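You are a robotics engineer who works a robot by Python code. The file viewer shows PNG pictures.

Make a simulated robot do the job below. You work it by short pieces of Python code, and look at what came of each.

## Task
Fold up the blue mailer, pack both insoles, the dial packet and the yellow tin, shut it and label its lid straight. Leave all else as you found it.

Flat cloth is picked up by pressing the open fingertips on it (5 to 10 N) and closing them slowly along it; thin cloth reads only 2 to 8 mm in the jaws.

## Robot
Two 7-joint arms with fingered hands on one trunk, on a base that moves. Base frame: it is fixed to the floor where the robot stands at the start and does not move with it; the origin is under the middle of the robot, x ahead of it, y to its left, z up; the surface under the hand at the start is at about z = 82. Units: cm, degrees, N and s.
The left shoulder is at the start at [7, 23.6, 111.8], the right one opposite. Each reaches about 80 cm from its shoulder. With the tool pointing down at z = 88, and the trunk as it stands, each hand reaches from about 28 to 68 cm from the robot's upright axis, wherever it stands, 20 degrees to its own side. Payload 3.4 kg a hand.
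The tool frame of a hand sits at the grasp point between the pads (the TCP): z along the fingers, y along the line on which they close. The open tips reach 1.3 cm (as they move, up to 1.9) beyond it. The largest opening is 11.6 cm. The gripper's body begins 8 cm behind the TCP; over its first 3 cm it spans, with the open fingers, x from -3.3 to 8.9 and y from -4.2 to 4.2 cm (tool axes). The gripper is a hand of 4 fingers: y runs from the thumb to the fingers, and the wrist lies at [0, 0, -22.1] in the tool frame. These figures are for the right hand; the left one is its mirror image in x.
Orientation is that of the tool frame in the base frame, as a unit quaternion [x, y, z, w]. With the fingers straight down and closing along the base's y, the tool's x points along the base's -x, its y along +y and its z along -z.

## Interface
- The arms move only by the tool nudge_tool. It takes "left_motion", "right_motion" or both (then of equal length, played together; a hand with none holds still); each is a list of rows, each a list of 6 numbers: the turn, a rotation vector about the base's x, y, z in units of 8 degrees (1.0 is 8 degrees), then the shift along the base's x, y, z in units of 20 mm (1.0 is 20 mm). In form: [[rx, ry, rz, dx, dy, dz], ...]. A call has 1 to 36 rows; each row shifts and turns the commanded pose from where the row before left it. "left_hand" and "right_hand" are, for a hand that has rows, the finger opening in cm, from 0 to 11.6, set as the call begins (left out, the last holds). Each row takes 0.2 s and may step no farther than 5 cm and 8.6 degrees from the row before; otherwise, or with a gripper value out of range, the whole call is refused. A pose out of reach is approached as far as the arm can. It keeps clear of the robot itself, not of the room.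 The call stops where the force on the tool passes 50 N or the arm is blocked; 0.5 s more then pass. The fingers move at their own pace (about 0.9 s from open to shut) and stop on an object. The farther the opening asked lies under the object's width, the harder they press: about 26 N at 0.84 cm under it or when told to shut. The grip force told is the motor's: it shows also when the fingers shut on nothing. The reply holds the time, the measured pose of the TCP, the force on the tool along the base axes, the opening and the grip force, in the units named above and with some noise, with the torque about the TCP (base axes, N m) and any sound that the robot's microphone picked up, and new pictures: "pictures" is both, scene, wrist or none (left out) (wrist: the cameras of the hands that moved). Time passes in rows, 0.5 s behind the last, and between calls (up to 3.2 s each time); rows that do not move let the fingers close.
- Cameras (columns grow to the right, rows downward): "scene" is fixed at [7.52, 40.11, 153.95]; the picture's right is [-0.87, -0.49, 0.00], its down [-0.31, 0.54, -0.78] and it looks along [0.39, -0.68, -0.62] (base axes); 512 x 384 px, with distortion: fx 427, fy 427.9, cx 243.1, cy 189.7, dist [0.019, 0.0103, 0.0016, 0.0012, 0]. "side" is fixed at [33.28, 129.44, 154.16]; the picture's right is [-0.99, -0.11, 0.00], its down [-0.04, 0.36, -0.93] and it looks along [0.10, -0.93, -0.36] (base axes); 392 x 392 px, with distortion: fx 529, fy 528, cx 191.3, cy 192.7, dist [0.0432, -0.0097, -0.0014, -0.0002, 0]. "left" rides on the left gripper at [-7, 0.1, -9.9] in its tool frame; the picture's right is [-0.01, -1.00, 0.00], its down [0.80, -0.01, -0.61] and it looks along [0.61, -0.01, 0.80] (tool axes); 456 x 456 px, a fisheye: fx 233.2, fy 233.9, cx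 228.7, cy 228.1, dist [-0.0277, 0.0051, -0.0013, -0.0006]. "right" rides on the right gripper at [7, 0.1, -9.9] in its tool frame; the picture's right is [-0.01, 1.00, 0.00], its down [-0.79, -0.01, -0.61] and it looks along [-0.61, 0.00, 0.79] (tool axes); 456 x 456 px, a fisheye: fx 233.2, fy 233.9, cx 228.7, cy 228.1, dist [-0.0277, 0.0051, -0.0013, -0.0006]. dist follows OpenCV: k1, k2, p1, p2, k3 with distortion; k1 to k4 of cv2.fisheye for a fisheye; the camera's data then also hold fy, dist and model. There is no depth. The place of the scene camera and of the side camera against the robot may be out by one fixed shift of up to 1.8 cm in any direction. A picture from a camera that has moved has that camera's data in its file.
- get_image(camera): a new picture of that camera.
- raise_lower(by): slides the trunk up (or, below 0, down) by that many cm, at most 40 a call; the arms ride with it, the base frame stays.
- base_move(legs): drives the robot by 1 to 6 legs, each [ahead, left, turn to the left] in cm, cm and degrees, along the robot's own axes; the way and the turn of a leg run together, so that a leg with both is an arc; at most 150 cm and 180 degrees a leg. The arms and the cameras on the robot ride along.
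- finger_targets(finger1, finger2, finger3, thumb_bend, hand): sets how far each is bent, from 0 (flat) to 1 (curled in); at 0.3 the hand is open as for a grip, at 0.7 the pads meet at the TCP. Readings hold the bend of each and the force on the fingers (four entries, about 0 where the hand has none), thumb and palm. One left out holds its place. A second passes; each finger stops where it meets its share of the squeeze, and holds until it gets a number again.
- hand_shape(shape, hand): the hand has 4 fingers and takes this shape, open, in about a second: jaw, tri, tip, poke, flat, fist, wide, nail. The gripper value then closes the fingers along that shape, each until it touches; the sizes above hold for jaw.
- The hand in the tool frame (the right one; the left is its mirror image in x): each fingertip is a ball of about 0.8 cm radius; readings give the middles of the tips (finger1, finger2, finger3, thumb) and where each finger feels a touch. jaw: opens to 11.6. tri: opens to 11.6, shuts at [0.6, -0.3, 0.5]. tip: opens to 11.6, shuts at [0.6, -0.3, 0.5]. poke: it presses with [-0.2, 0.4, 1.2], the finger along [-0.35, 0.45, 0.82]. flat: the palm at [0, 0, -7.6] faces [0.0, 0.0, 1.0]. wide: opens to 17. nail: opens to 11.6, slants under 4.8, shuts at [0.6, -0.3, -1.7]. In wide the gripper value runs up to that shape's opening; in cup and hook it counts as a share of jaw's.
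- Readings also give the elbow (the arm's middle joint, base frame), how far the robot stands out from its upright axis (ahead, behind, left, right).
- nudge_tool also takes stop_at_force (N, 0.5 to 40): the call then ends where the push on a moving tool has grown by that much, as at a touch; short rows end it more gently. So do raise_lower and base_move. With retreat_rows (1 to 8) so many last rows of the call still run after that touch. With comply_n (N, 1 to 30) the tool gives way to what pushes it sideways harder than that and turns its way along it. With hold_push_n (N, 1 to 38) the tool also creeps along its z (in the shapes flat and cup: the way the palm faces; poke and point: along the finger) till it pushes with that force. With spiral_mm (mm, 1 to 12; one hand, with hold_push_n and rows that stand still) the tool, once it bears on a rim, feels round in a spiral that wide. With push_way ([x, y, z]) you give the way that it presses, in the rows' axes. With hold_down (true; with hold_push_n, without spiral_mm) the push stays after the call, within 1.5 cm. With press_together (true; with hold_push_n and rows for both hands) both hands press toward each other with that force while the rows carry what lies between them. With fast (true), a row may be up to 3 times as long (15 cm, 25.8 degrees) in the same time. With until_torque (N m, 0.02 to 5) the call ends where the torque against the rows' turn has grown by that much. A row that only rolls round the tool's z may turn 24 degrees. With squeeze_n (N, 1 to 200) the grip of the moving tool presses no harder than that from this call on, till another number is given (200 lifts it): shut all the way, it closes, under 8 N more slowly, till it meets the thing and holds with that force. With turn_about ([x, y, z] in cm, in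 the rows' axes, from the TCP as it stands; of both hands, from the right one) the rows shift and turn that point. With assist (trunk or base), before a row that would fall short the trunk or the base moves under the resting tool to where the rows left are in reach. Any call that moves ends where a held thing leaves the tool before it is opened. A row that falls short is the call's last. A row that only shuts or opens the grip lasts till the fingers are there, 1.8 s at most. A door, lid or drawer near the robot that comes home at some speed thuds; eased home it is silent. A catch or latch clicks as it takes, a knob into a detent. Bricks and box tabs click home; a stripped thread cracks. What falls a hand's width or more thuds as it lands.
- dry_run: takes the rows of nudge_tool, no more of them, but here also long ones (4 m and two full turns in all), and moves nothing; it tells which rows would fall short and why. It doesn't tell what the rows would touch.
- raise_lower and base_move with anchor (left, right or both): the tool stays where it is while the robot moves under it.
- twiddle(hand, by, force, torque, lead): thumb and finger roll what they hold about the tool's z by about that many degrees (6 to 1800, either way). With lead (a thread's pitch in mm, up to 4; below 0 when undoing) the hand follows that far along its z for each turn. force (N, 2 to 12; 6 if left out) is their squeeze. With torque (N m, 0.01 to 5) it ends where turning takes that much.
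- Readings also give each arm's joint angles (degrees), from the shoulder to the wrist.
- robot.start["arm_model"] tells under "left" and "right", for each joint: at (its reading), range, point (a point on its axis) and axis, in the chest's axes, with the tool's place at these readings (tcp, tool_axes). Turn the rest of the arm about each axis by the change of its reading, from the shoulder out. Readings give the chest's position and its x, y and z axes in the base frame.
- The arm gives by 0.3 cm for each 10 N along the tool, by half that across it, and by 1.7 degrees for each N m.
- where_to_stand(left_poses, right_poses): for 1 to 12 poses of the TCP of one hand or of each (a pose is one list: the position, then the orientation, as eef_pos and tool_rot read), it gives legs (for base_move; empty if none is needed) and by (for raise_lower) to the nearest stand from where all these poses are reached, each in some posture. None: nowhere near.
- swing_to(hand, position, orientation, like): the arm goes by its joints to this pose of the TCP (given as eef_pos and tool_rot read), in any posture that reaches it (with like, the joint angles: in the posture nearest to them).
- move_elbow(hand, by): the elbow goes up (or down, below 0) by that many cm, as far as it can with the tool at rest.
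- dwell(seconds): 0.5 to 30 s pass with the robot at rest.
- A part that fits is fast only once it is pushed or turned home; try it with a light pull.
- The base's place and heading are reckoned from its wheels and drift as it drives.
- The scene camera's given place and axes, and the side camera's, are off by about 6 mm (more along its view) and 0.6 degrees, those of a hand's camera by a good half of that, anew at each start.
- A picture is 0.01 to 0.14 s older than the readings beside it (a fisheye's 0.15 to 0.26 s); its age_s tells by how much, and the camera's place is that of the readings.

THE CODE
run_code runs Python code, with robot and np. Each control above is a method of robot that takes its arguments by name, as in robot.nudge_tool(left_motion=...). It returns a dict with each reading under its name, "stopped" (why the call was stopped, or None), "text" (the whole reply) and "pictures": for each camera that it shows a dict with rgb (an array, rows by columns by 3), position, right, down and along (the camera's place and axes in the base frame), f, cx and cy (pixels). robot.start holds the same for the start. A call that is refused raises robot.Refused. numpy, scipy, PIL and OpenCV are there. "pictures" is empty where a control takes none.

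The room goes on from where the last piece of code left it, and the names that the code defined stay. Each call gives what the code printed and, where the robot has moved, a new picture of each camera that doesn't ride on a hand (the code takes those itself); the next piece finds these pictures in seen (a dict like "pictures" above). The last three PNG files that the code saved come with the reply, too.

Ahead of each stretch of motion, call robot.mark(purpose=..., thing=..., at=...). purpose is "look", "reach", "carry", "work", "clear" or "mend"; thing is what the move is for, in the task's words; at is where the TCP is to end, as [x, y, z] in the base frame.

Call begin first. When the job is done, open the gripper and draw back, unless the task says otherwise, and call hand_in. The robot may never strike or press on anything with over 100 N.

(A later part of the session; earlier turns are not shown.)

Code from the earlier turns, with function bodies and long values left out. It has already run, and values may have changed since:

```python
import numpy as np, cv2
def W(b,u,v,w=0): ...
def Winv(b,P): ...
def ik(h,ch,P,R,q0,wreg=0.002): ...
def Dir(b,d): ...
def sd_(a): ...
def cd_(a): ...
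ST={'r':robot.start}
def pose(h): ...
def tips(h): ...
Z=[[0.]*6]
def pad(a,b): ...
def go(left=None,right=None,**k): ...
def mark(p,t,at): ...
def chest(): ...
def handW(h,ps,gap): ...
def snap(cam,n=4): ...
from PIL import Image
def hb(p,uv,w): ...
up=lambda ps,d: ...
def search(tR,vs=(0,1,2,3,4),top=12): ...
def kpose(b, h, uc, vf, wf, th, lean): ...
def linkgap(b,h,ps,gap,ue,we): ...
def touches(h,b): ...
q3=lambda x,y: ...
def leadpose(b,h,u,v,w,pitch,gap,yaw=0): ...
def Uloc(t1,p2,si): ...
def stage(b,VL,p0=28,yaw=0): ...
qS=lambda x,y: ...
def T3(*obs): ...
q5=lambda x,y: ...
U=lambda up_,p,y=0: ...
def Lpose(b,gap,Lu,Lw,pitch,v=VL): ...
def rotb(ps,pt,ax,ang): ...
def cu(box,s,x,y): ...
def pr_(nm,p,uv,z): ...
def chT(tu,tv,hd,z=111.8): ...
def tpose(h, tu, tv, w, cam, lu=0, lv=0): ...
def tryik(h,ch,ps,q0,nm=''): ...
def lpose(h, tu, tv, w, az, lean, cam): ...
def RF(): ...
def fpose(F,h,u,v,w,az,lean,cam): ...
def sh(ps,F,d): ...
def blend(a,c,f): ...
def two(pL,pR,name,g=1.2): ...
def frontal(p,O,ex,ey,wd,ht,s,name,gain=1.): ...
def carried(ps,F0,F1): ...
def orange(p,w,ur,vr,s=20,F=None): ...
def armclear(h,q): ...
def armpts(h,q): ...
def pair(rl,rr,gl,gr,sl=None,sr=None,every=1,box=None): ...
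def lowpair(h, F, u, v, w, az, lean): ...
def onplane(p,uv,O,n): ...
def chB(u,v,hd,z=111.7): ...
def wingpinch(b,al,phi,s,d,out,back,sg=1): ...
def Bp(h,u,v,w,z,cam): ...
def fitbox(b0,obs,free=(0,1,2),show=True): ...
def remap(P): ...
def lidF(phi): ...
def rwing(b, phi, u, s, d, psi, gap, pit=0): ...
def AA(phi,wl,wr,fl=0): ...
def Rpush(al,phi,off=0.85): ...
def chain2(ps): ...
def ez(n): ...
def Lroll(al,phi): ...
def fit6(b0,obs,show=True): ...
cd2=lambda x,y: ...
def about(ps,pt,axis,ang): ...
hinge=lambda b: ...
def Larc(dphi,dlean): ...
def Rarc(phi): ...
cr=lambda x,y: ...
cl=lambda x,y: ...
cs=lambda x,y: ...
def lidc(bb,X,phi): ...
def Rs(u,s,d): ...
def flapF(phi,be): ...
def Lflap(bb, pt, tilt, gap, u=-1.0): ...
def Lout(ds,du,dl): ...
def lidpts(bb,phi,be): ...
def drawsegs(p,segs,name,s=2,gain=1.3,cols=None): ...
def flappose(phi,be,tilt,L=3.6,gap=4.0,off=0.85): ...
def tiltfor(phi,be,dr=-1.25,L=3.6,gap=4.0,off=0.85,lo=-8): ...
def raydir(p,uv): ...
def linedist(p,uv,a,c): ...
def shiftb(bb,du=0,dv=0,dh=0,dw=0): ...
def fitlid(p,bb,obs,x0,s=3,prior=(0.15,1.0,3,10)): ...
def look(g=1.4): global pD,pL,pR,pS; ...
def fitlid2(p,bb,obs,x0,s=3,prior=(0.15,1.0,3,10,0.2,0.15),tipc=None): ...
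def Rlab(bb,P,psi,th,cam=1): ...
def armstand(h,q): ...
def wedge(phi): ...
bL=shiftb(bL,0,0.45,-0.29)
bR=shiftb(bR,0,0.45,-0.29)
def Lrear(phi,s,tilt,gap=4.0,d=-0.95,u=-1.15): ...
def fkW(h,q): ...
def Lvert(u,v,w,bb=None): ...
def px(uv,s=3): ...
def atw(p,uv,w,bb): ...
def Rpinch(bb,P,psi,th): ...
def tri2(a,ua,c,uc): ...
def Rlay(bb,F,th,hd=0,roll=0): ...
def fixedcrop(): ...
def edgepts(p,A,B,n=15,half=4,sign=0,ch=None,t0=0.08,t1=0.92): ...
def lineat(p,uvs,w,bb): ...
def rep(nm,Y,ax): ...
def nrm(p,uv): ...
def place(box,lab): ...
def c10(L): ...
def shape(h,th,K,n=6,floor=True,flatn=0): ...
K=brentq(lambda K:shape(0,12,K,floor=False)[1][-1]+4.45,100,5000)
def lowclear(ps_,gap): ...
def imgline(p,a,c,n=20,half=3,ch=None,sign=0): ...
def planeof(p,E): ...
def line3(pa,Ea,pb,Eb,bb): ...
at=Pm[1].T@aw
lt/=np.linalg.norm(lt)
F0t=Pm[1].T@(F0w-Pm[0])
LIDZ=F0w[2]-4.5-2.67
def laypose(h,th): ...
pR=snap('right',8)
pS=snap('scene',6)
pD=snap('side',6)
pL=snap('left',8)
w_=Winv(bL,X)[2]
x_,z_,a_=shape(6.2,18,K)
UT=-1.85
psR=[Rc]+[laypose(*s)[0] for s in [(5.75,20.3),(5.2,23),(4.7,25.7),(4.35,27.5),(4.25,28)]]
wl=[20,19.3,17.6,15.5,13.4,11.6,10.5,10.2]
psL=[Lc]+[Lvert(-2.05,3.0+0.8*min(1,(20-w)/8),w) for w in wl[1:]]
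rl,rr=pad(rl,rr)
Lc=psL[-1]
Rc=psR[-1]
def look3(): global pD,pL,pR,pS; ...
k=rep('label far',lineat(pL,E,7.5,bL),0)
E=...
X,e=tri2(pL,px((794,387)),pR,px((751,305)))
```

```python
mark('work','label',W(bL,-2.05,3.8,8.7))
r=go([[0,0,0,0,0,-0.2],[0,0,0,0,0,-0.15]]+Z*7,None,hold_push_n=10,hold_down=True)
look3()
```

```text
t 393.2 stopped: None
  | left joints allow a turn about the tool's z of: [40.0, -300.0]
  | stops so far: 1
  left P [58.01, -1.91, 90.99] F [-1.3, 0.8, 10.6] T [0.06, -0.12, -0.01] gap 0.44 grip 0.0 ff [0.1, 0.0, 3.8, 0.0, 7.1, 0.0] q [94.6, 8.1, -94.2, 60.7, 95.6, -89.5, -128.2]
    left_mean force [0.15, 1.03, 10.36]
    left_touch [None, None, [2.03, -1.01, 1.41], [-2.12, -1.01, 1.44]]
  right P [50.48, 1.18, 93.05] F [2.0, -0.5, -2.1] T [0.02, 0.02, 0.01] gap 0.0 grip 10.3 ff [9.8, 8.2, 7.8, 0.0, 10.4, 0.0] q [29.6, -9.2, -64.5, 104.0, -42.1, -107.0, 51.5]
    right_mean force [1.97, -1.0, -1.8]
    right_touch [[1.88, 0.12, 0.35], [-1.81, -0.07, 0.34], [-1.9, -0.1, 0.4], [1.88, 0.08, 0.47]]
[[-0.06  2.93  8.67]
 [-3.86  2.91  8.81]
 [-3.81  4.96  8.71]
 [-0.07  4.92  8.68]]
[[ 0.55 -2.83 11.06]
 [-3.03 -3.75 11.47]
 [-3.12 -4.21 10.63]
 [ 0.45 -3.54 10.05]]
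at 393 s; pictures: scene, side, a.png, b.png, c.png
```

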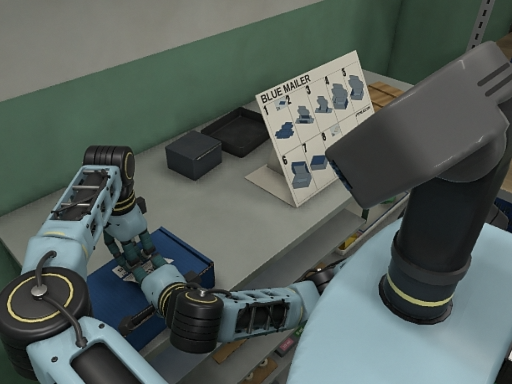

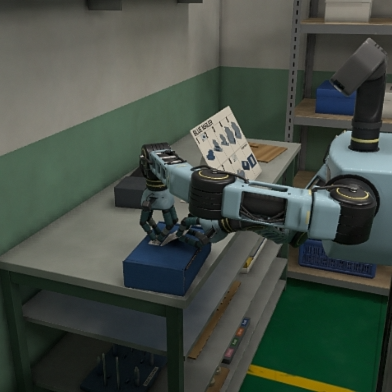

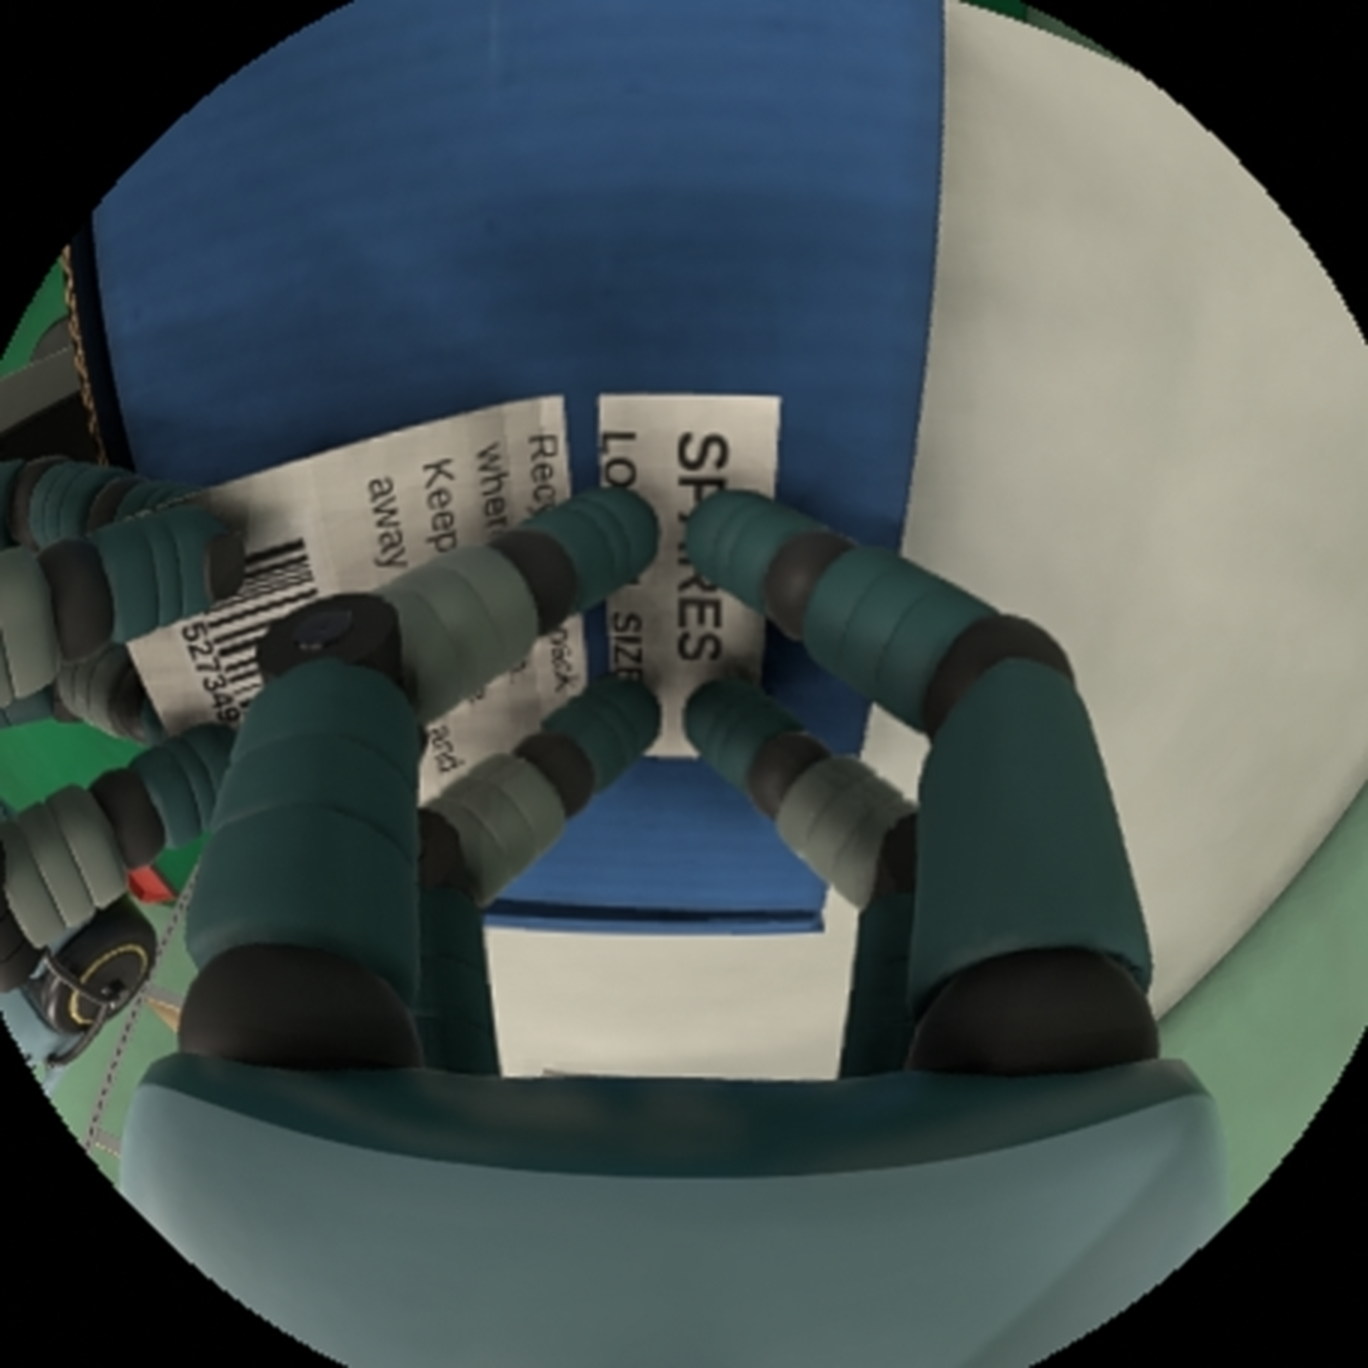

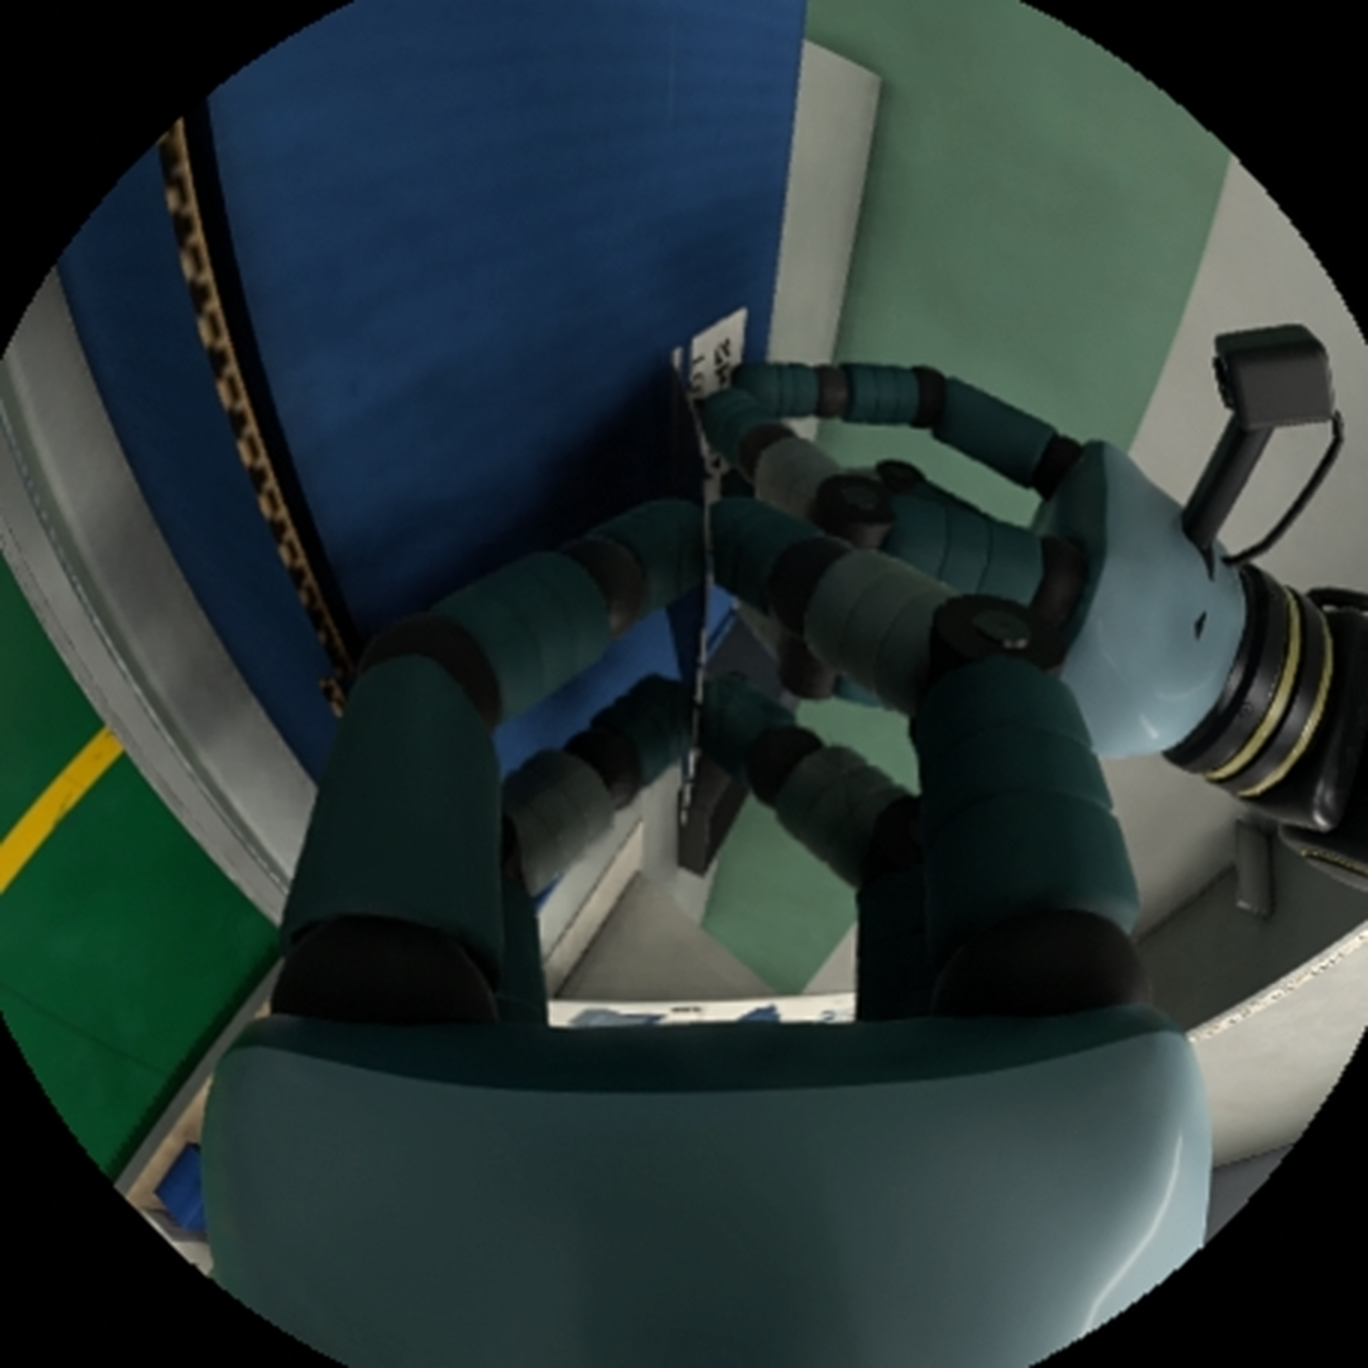

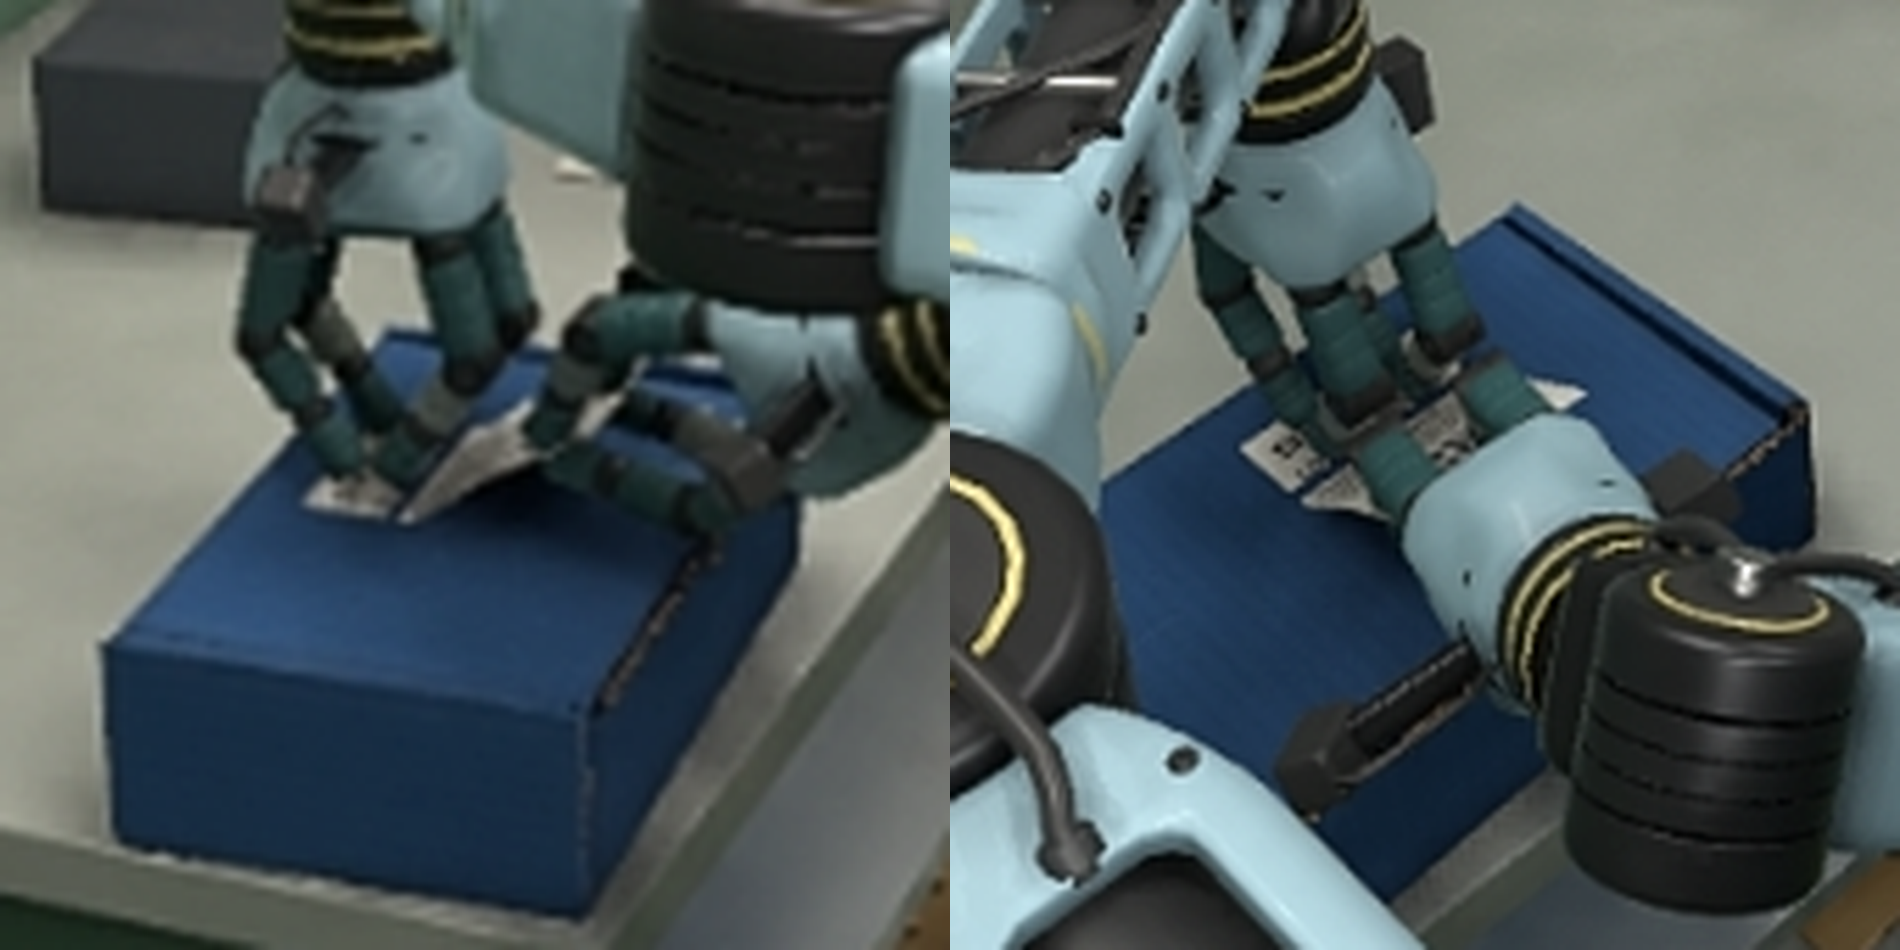

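```python
print('band',atw(pL,px((599,396)),7.5,bL).round(2),atw(pL,px((563,397)),7.5,bL).round(2),'far',atw(pL,px((781,397)),7.5,bL).round(2))
dv=Dir(bR,(0,-cd_(24),sd_(24)))
psR=[Rc]+[(Rc[0]+dv*s+np.array([0,0,dz]),Rc[1]) for s,dz in ((0.05,0.12),(0.6,0.15),(1.6,0.1),(2.7,0),(3.5,0),(3.9,0))]
for ps_ in psR: print('%.2f %s'%lowclear(ps_,0.9))
rr=chain2(psR); t=robot.dry_run(right_motion=rr)['text']; print(t)
assert 'every row' in t
mark('clear','label',psR[-1][0])
r=go(None,rr,right_hand=0.9)
Rc=psR[-1]
look3()
```

```text
band [1.69 2.61 7.5 ] [1.7  2.03 7.5 ] far [1.69 5.49 7.5 ]
0.08 prox
0.22 prox
0.57 prox
1.22 dist
1.79 dist
2.27 dist
2.52 dist
every row is in reach
right fingertips at the last pose, as now bent (base frame): [[48.4, 3.4, 94.9], [46.7, 0.0, 95.4], [46.2, 0.1, 94.4], [47.8, 3.4, 93.9]]
t 395.0 stopped: None
  | right joints allow a turn about the tool's z of: [0.0, -220.0]
  | stops so far: 1
  left P [58.06, -1.96, 91.02] F [0.0, -1.0, 10.9] T [0.0, -0.15, -0.05] gap 0.35 grip 0.1 ff [0.1, 0.0, 2.4, 0.1, 8.3, 0.1] q [94.4, 8.1, -94.3, 60.6, 95.5, -89.2, -128.4]
    left_touch [None, None, [2.03, -1.04, 1.4], [-1.61, -1.26, 1.33]]
  right P [46.87, 1.97, 94.73] F [1.0, 0.2, -0.2] T [0.01, 0.0, 0.0] gap 0.74 grip 3.1 ff [2.1, 1.7, 2.3, 0.1, 2.4, 0.1] q [30.0, -9.2, -69.0, 109.6, -43.3, -114.1, 50.9]
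    right_touch [[1.87, -0.21, 0.16], [-1.77, -0.16, 0.15], [-1.84, -0.35, 0.29], [1.92, -0.16, 0.33]]
[[-0.1   3.    8.7 ]
 [-3.9   2.96  8.84]
 [-3.92  5.04  8.72]
 [-0.06  5.12  8.74]]
[[ 0.66 -6.88 12.58]
 [-3.04 -7.66 13.29]
 [-3.16 -8.23 11.96]
 [ 0.47 -7.47 11.46]]
at 395 s; pictures: scene, side, a.png, b.png, c.png
```

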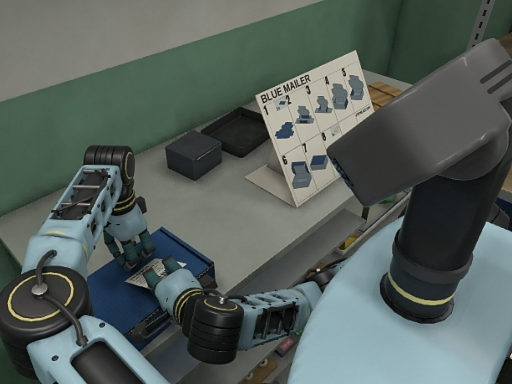

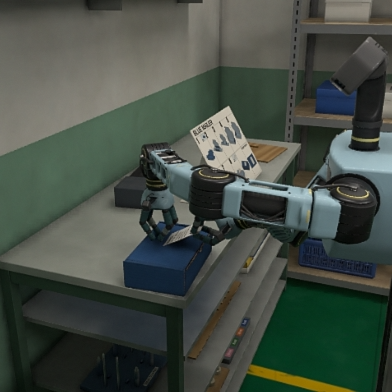

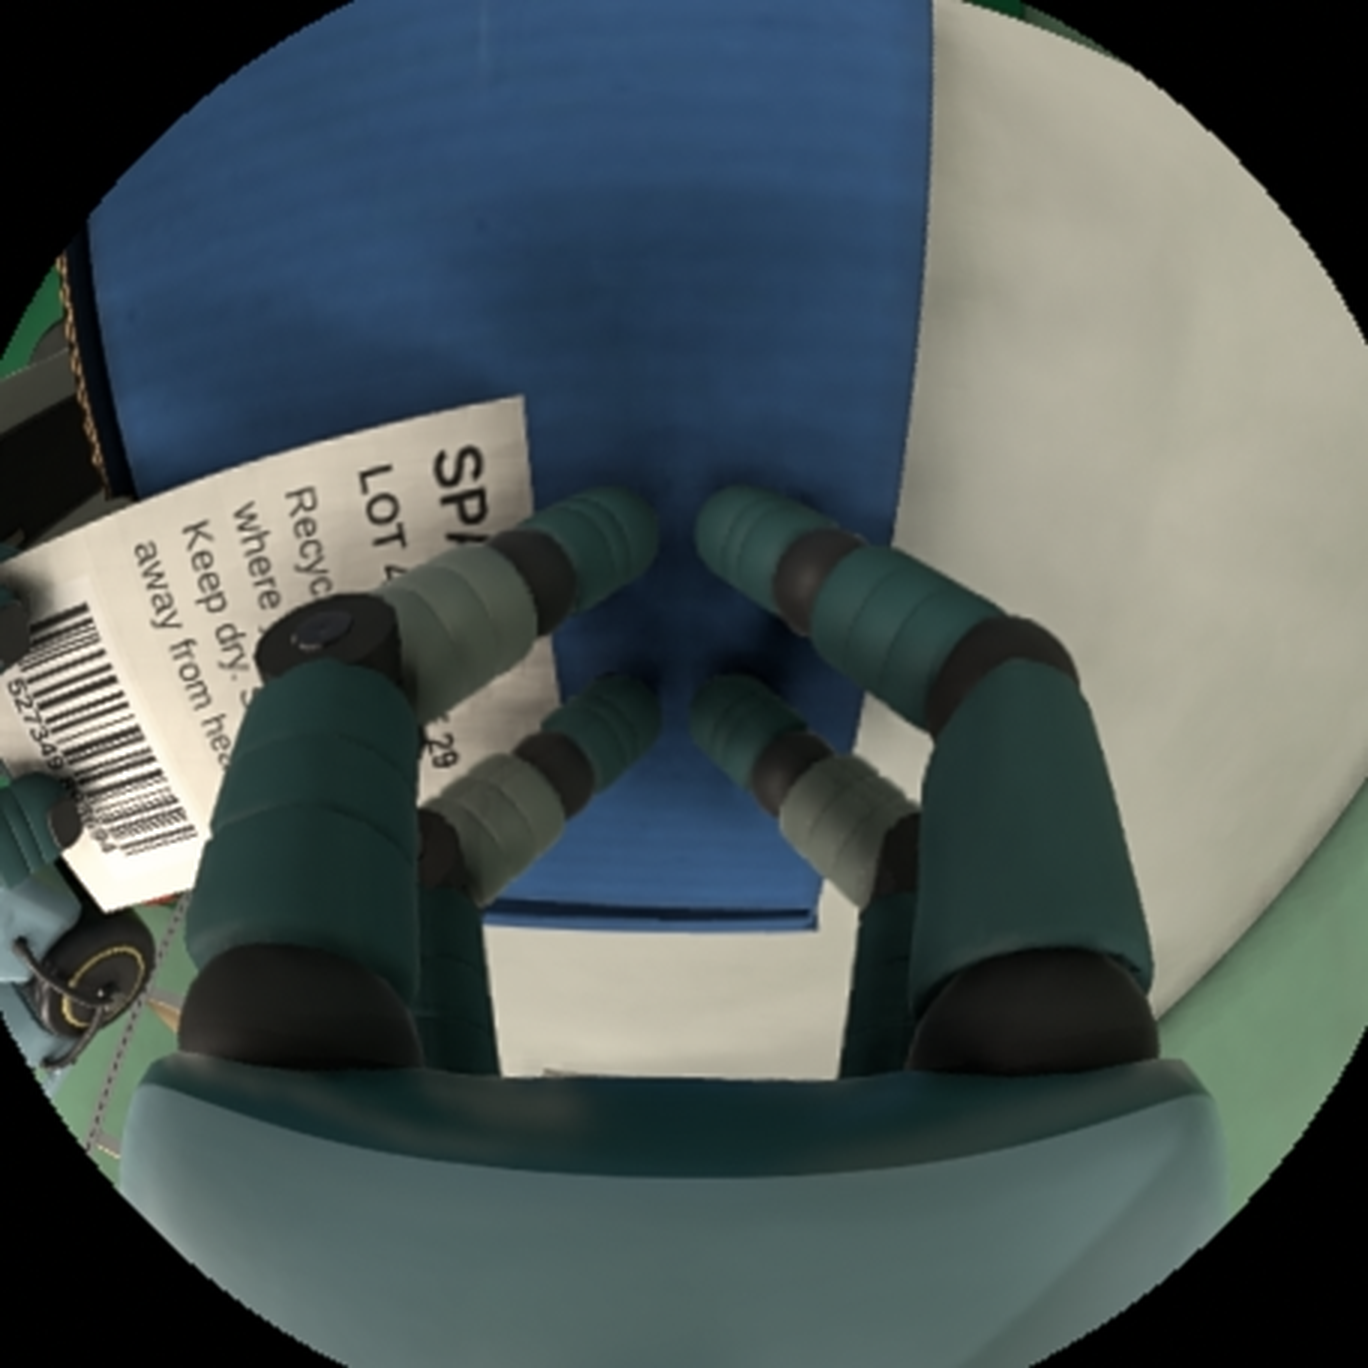

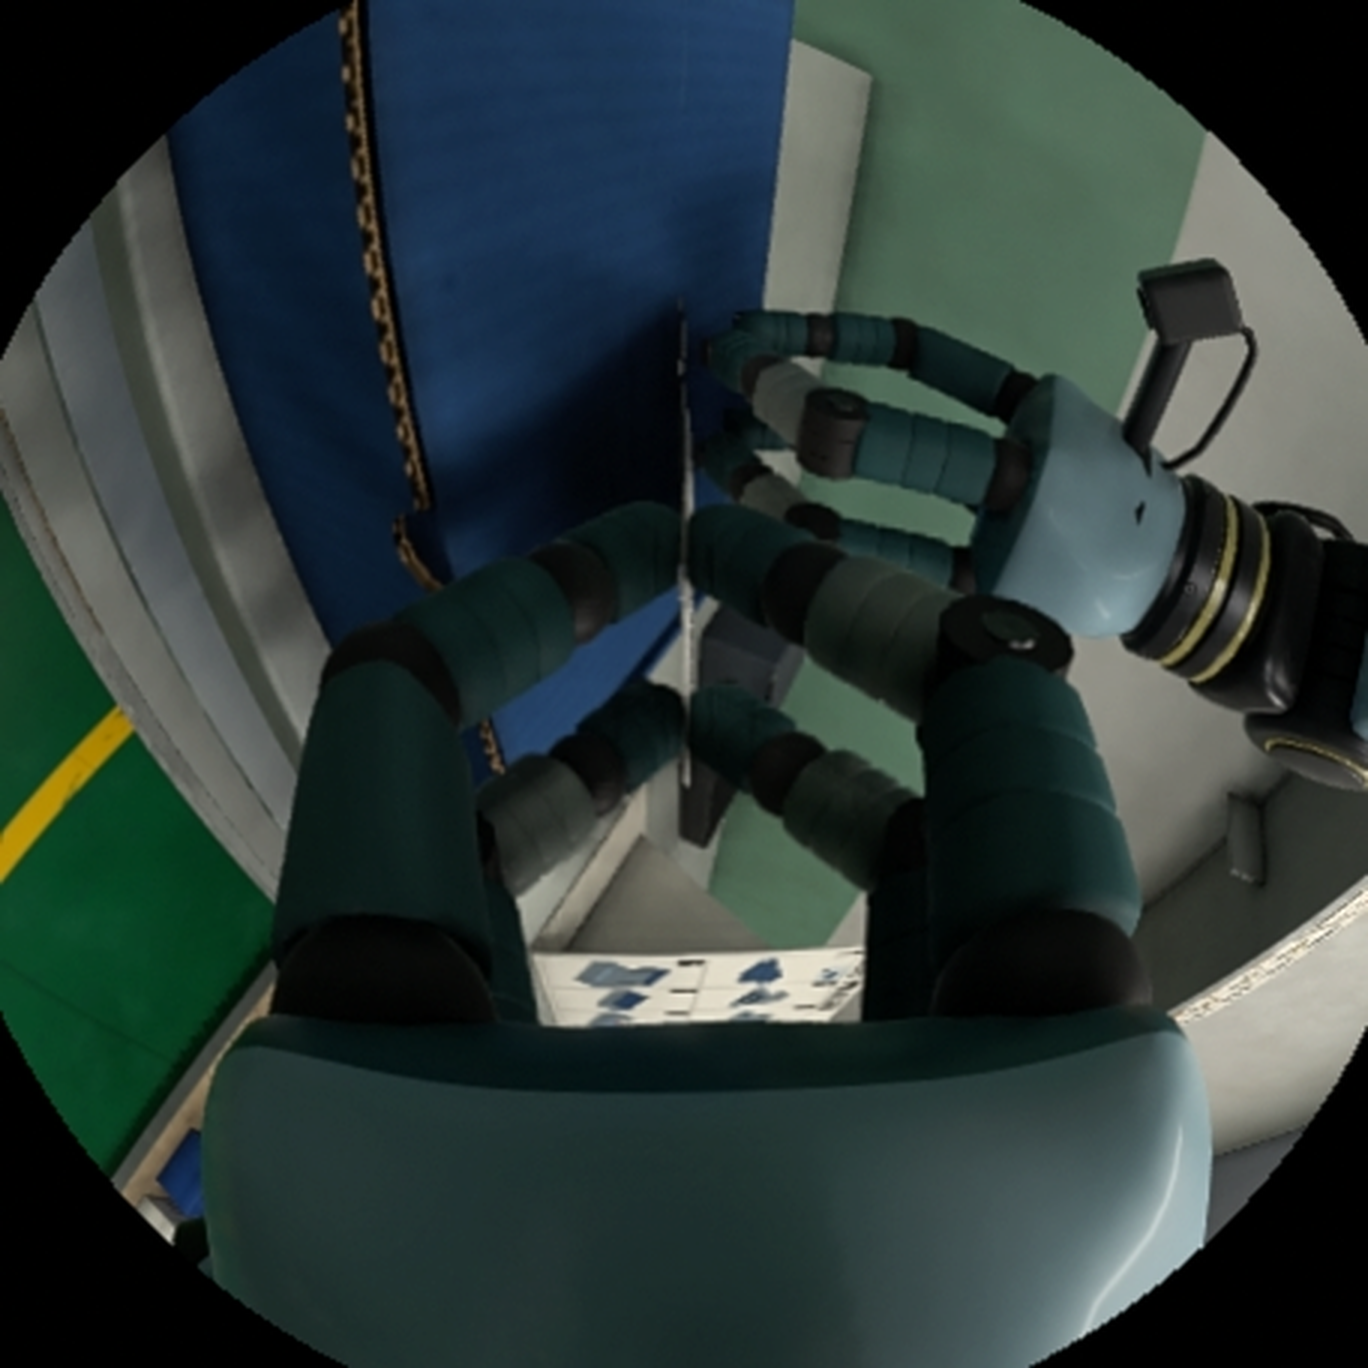

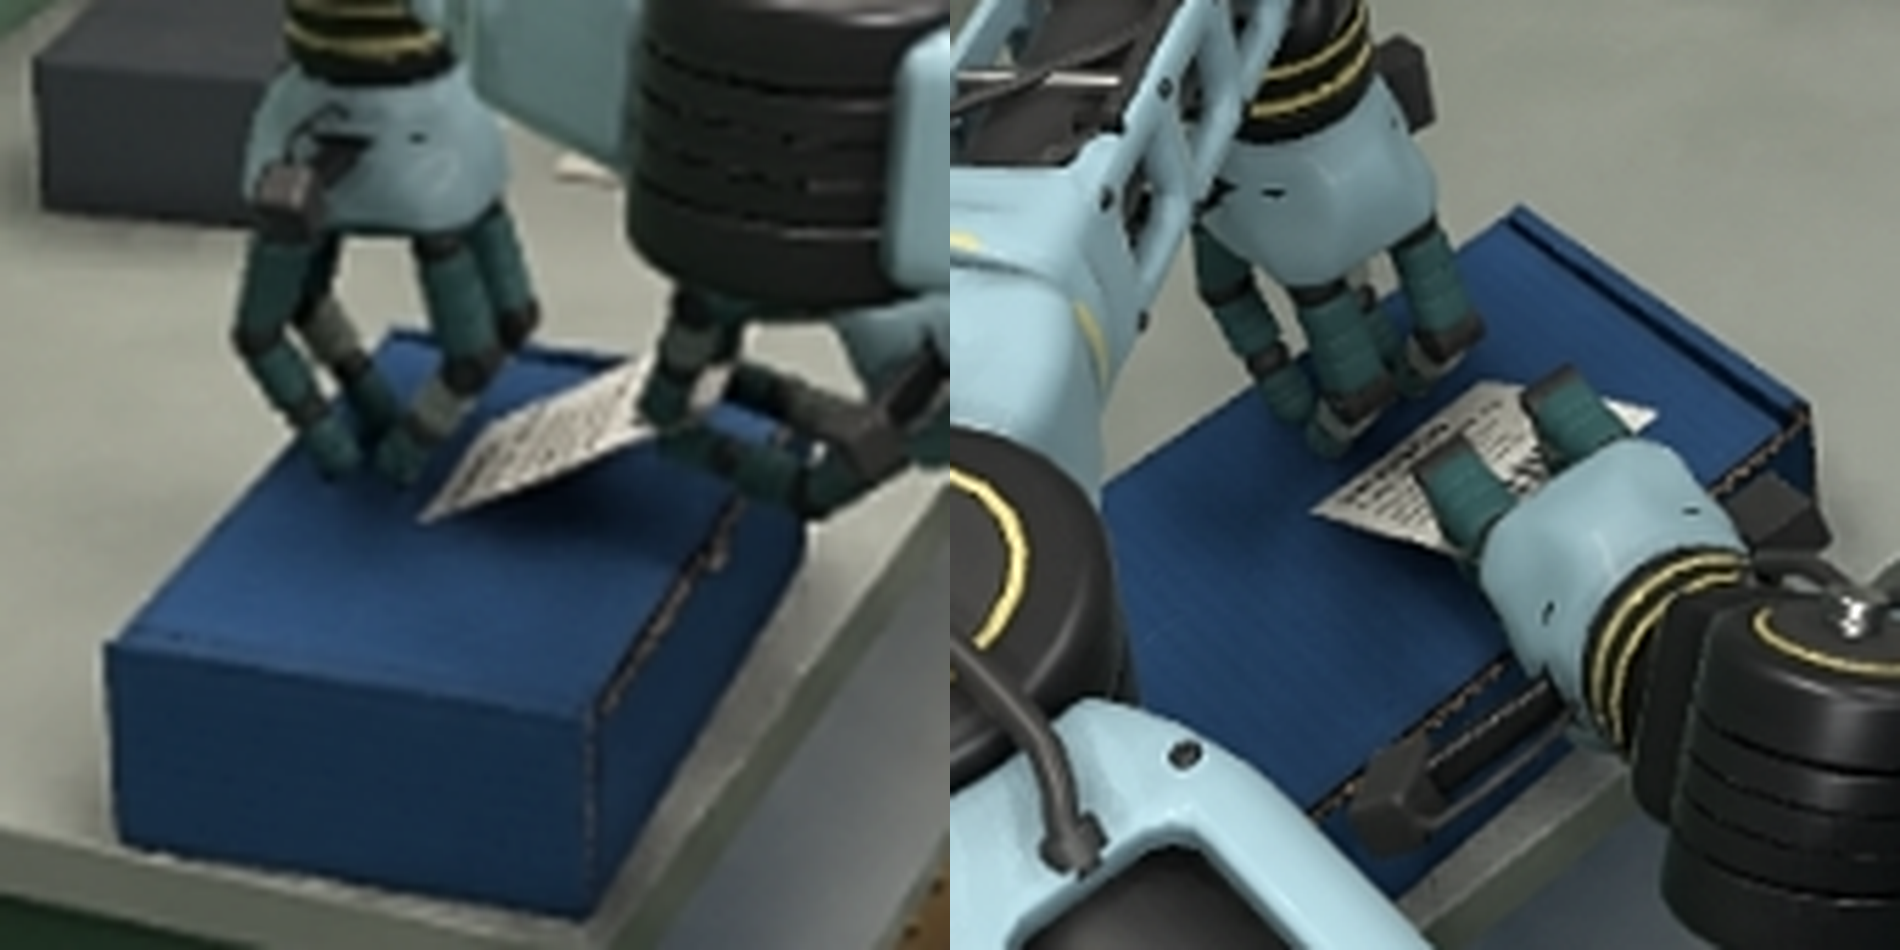

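```python
t=ST['r']['text']; print('\n'.join(l for l in t.split('\n') if l.startswith('right_')))
E=np.vstack([imgline(pL,px((526,410)),px((533,500)),n=12,ch=0),imgline(pL,px((554,645)),px((559,695)),n=6,ch=0)])
X,e=tri2(pL,px((524,396)),pR,px((681,300))); print('label BL',Winv(bL,X).round(2),e)
for w in (7.5,7.8): k=rep('label far',lineat(pL,E,w,bL),0); print(atw(pL,px((524,396)),w,bL).round(2))
E=np.vstack([imgline(pL,px((932,20)),px((926,250)),ch=0),imgline(pL,px((925,270)),px((896,530)),ch=0),imgline(pL,px((862,705)),px((854,745)),n=5,ch=0)])
rep('back',lineat(pL,E,7.48,bL),0)
X,e=tri2(pL,px((103,913)),pR,px((687,783))); print('label near right',Winv(bL,X).round(2),Winv(bR,X).round(2),e); Pm=pose('right'); print('in tool',(Pm[1].T@(X-Pm[0])).round(2),'before',(F0t-3.85*at).round(2))
Image.fromarray(np.clip(pR['rgb'].astype(float)*3,0,255).astype(np.uint8)).crop((150,90,310,290)).resize((1120,1400),Image.LANCZOS).save('b.png')
```

```text
right_eef_pos: [46.87, 1.97, 94.73]
right_tool_rot: [0.69, 0.495, 0.228, 0.477]
right_force: [1.0, 0.2, -0.2]
right_wrist_torque: [0.01, 0.0, 0.0]
right_finger_gap: 0.74
right_grasp_force: 3.1
right_shape: jaw
right_bend: [0.72, 0.72, 0.7, 0.68]
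right_finger forces: [2.1, 1.7, 2.3, 0.1, 2.4, 0.1]
right_fingertips: [[1.91, 0.4, 0.24], [-1.93, 0.49, 0.18], [-1.95, -0.96, 0.3], [1.79, -0.87, 0.27]]
right_touch: [[1.87, -0.21, 0.16], [-1.77, -0.16, 0.15], [-1.84, -0.35, 0.29], [1.92, -0.16, 0.33]]
right_joint angles: [30.0, -9.2, -69.0, 109.6, -43.3, -114.1, 50.9]
right_elbow: [20.38, -13.3, 89.37]
label BL [1.79 1.52 7.66] 0.08994207035339932
label far at0 1.45 slope -0.61 deg rms 0.006 range -4.3..1.5
[1.71 1.46 7.5 ]
label far at0 1.52 slope -0.61 deg rms 0.006 range -4.1..1.5
[1.78 1.53 7.8 ]
back at0 7.73 slope 0.21 deg rms 0.004 range -5.7..8.4
label near right [-5.19 -7.63 13.24] [-5.69 -7.52 12.94] 0.5564659851866678
in tool [-4.41  0.12  1.11] before [-5.18 -0.21  0.25]
at 395 s; pictures: b.png
```

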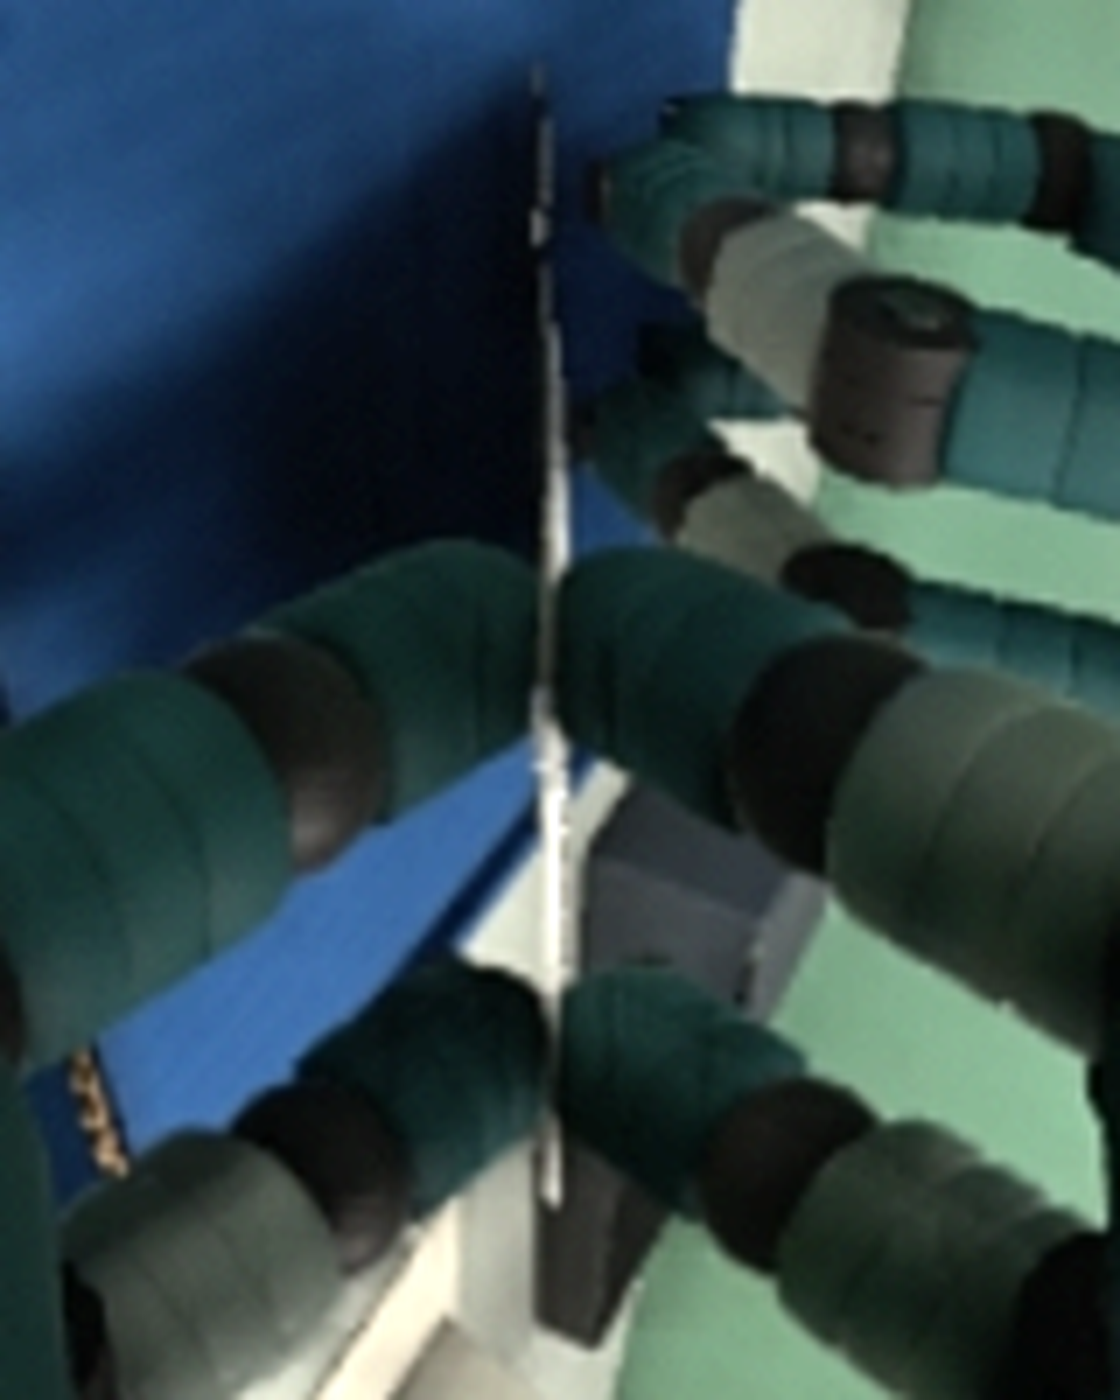

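```python
bL=shiftb(bL,0,-0.22,0); bR=shiftb(bR,0,-0.22,0); bX=[bL[0],bL[1],bL[2],LIDZ]
at=np.array([at[0],0.02,at[2]]); at/=np.linalg.norm(at); lt=lt-(lt@at)*at; lt/=np.linalg.norm(lt); upt=np.cross(lt,at)
F0t=F0t+np.array([0,-0.2,-0.15])
Pm=pose('right'); print('F0 now',Winv(bX,Pm[0]+Pm[1]@F0t).round(2),'pitch',np.degrees(np.arcsin(-(Pm[1]@lt)[2])))
def Lpress(v,w,tilt,gap=0.4,u=-2.05):
    yb=np.array([0,cd_(tilt),sd_(tilt)]); return Lflap(bL,np.array([0,v,w])-(gap+1.6)*yb,tilt,gap,u)
def mut(pl,gl,pr,gr):
    XL,rL_,NL=handW('left',pl,gl); X,r_,N=handW('right',pr,gr); d=np.linalg.norm(X[:,None]-XL[None],axis=2)-r_[:,None]-rL_[None]; i,j=np.unravel_index(d.argmin(),d.shape); return round(d.min(),2),N[i],NL[j]
qL=np.array(ST['r']['left_joint angles']); qR=np.array(ST['r']['right_joint angles'])
for tilt in (0,-10,-15,-20):
    pl=Lpress(3.8,8.5,tilt); q,e1,e2,el=ik('left',chest(),*pl,qL); q2,e3,e4,_=ik('left',chest(),*Lpress(3.8,11.8,tilt),qL); print('tilt',tilt,q.round(0),q2.round(0),round(e1+e3,2))
    for h,th in ((4.4,28),(4.4,33)):
        sp=3.87*(cd_(th)+np.sqrt(1-((h-3.87*sd_(th))/3.87)**2)+1); pr=Rlay(bX,(UT,5.65-0.25-sp,h),th); po=(pr[0]+1.0*pr[1][:,1],pr[1])
        q,e1,e2,el=ik('right',chest(),*pr,qR)
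        print('   ',h,th,'span %.2f'%sp,'clear %.2f, open in place %.2f, open shifted %.2f'%(lowclear(pr,0)[0],lowclear(pr,3)[0],lowclear(po,3)[0]),mut(pl,0.4,pr,0),mut(pl,0.4,po,3),q.round(0),round(e1,2))
```

```text
F0 now [-1.86 -8.67  5.62] pitch 27.761515197802193
tilt 0 [  94.   10.  -94.   65.   95.  -89. -125.] [  97.   10.  -93.   65.   97.  -92. -126.] 0.0
    4.4 28 span 10.17 clear 0.71, open in place -0.05, open shifted 0.83 (np.float64(-0.01), 'tip', 'prox') (np.float64(-0.34), 'tip', 'prox') [  31.   -9.  -64.  103.  -40. -107.   54.] 0.0
    4.4 33 span 10.23 clear 0.97, open in place 0.34, open shifted 1.13 (np.float64(0.08), 'tip', 'prox') (np.float64(-0.38), 'tip', 'prox') [  31.  -11.  -61.  103.  -37. -110.   50.] 0.0
tilt -10 [  92.    2.  -93.   46.  101.  -97. -135.] [  96.    1.  -91.   45.  102. -100. -136.] 0.0
    4.4 28 span 10.17 clear 0.71, open in place -0.05, open shifted 0.83 (np.float64(0.73), 'tip', 'prox') (np.float64(0.03), 'tip', 'prox') [  31.   -9.  -64.  103.  -40. -107.   54.] 0.0
    4.4 33 span 10.23 clear 0.97, open in place 0.34, open shifted 1.13 (np.float64(0.88), 'tip', 'prox') (np.float64(-0.07), 'tip', 'prox') [  31.  -11.  -61.  103.  -37. -110.   50.] 0.0
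tilt -15 [  91.   -5.  -92.   31.  101. -102. -143.] [  95.   -6.  -91.   30.  102. -106. -143.] 0.0
    4.4 28 span 10.17 clear 0.71, open in place -0.05, open shifted 0.83 (np.float64(1.19), 'tip', 'prox') (np.float64(0.18), 'tip', 'prox') [  31.   -9.  -64.  103.  -40. -107.   54.] 0.0
    4.4 33 span 10.23 clear 0.97, open in place 0.34, open shifted 1.13 (np.float64(1.31), 'dist', 'prox') (np.float64(-0.0), 'tip', 'prox') [  31.  -11.  -61.  103.  -37. -110.   50.] 0.0
tilt -20 [  91.  -15.  -91.   11.  101. -107. -152.] [  94.  -15.  -90.   11.  101. -110. -152.] 1.29
    4.4 28 span 10.17 clear 0.71, open in place -0.05, open shifted 0.83 (np.float64(1.68), 'tip', 'prox') (np.float64(0.37), 'tip', 'prox') [  31.   -9.  -64.  103.  -40. -107.   54.] 0.0
    4.4 33 span 10.23 clear 0.97, open in place 0.34, open shifted 1.13 (np.float64(1.77), 'dist', 'prox') (np.float64(0.23), 'tip', 'prox') [  31.  -11.  -61.  103.  -37. -110.   50.] 0.0
at 395 s; pictures: none, as the robot has not moved
```

```python
def Lfront(v,w,tilt=0,gap=4.0,u=-2.05): return Lflap(bL,np.array([0,v,w]),tilt,gap,u)
pl=Lfront(3.6,8.4); print(ik('left',chest(),*pl,qL)[0].round(0),ik('left',chest(),*Lfront(3.6,11.6),qL)[0].round(0))
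def span3(h,th): return 3.87*(cd_(th)+np.sqrt(1-((h-3.87*sd_(th))/3.87)**2)+1)
for h,th in ((4.2,28),(4.2,31),(4.0,33)):
    pr=Rlay(bX,(UT,5.65-span3(h,th),h),th)
    for g,s in ((2.6,0.6),(3.2,1.0)):
        po=(pr[0]+s*pr[1][:,1],pr[1])
        print(h,th,g,'clear %.2f, open in place %.2f, open shifted %.2f'%(lowclear(pr,0)[0],lowclear(pr,g)[0],lowclear(po,g)[0]),mut(pl,4,pr,0),mut(pl,4,po,g),ik('right',chest(),*pr,qR)[0].round(0))
for h,th in ((6.2,18),(5.75,20.5),(5.2,24),(4.7,28),(4.3,31)):
    x,z,ang=shape(h,th,K); print(h,th,x[-1].round(2),z[-1].round(2))
```

```text
[  93.    3.  -94.   48.   95.  -89. -135.] [  96.    2.  -93.   47.   97.  -92. -135.]
4.2 28 2.6 clear 0.51, open in place -0.17, open shifted 0.36 (np.float64(2.13), 'tip', 'prox') (np.float64(1.41), 'tip', 'prox') [  31.   -9.  -64.  103.  -40. -107.   54.]
4.2 28 3.2 clear 0.51, open in place -0.29, open shifted 0.60 (np.float64(2.13), 'tip', 'prox') (np.float64(1.39), 'tip', 'prox') [  31.   -9.  -64.  103.  -40. -107.   54.]
4.2 31 2.6 clear 0.66, open in place 0.03, open shifted 0.54 (np.float64(2.19), 'tip', 'prox') (np.float64(1.32), 'tip', 'prox') [  31.  -10.  -62.  103.  -38. -108.   52.]
4.2 31 3.2 clear 0.66, open in place -0.06, open shifted 0.77 (np.float64(2.19), 'tip', 'prox') (np.float64(1.24), 'tip', 'prox') [  31.  -10.  -62.  103.  -38. -108.   52.]
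4.0 33 2.6 clear 0.57, open in place -0.01, open shifted 0.46 (np.float64(2.38), 'tip', 'prox') (np.float64(1.32), 'tip', 'prox') [  31.  -11.  -62.  103.  -37. -109.   51.]
4.0 33 3.2 clear 0.57, open in place -0.05, open shifted 0.69 (np.float64(2.38), 'tip', 'prox') (np.float64(1.15), 'tip', 'prox') [  31.  -11.  -62.  103.  -37. -109.   51.]
6.2 18 10.18 0.75
5.75 20.5 10.03 -0.0
5.2 24 10.36 -0.0
4.7 28 10.58 -0.01
4.3 31 10.7 -0.01
at 395 s; pictures: none, as the robot has not moved
```

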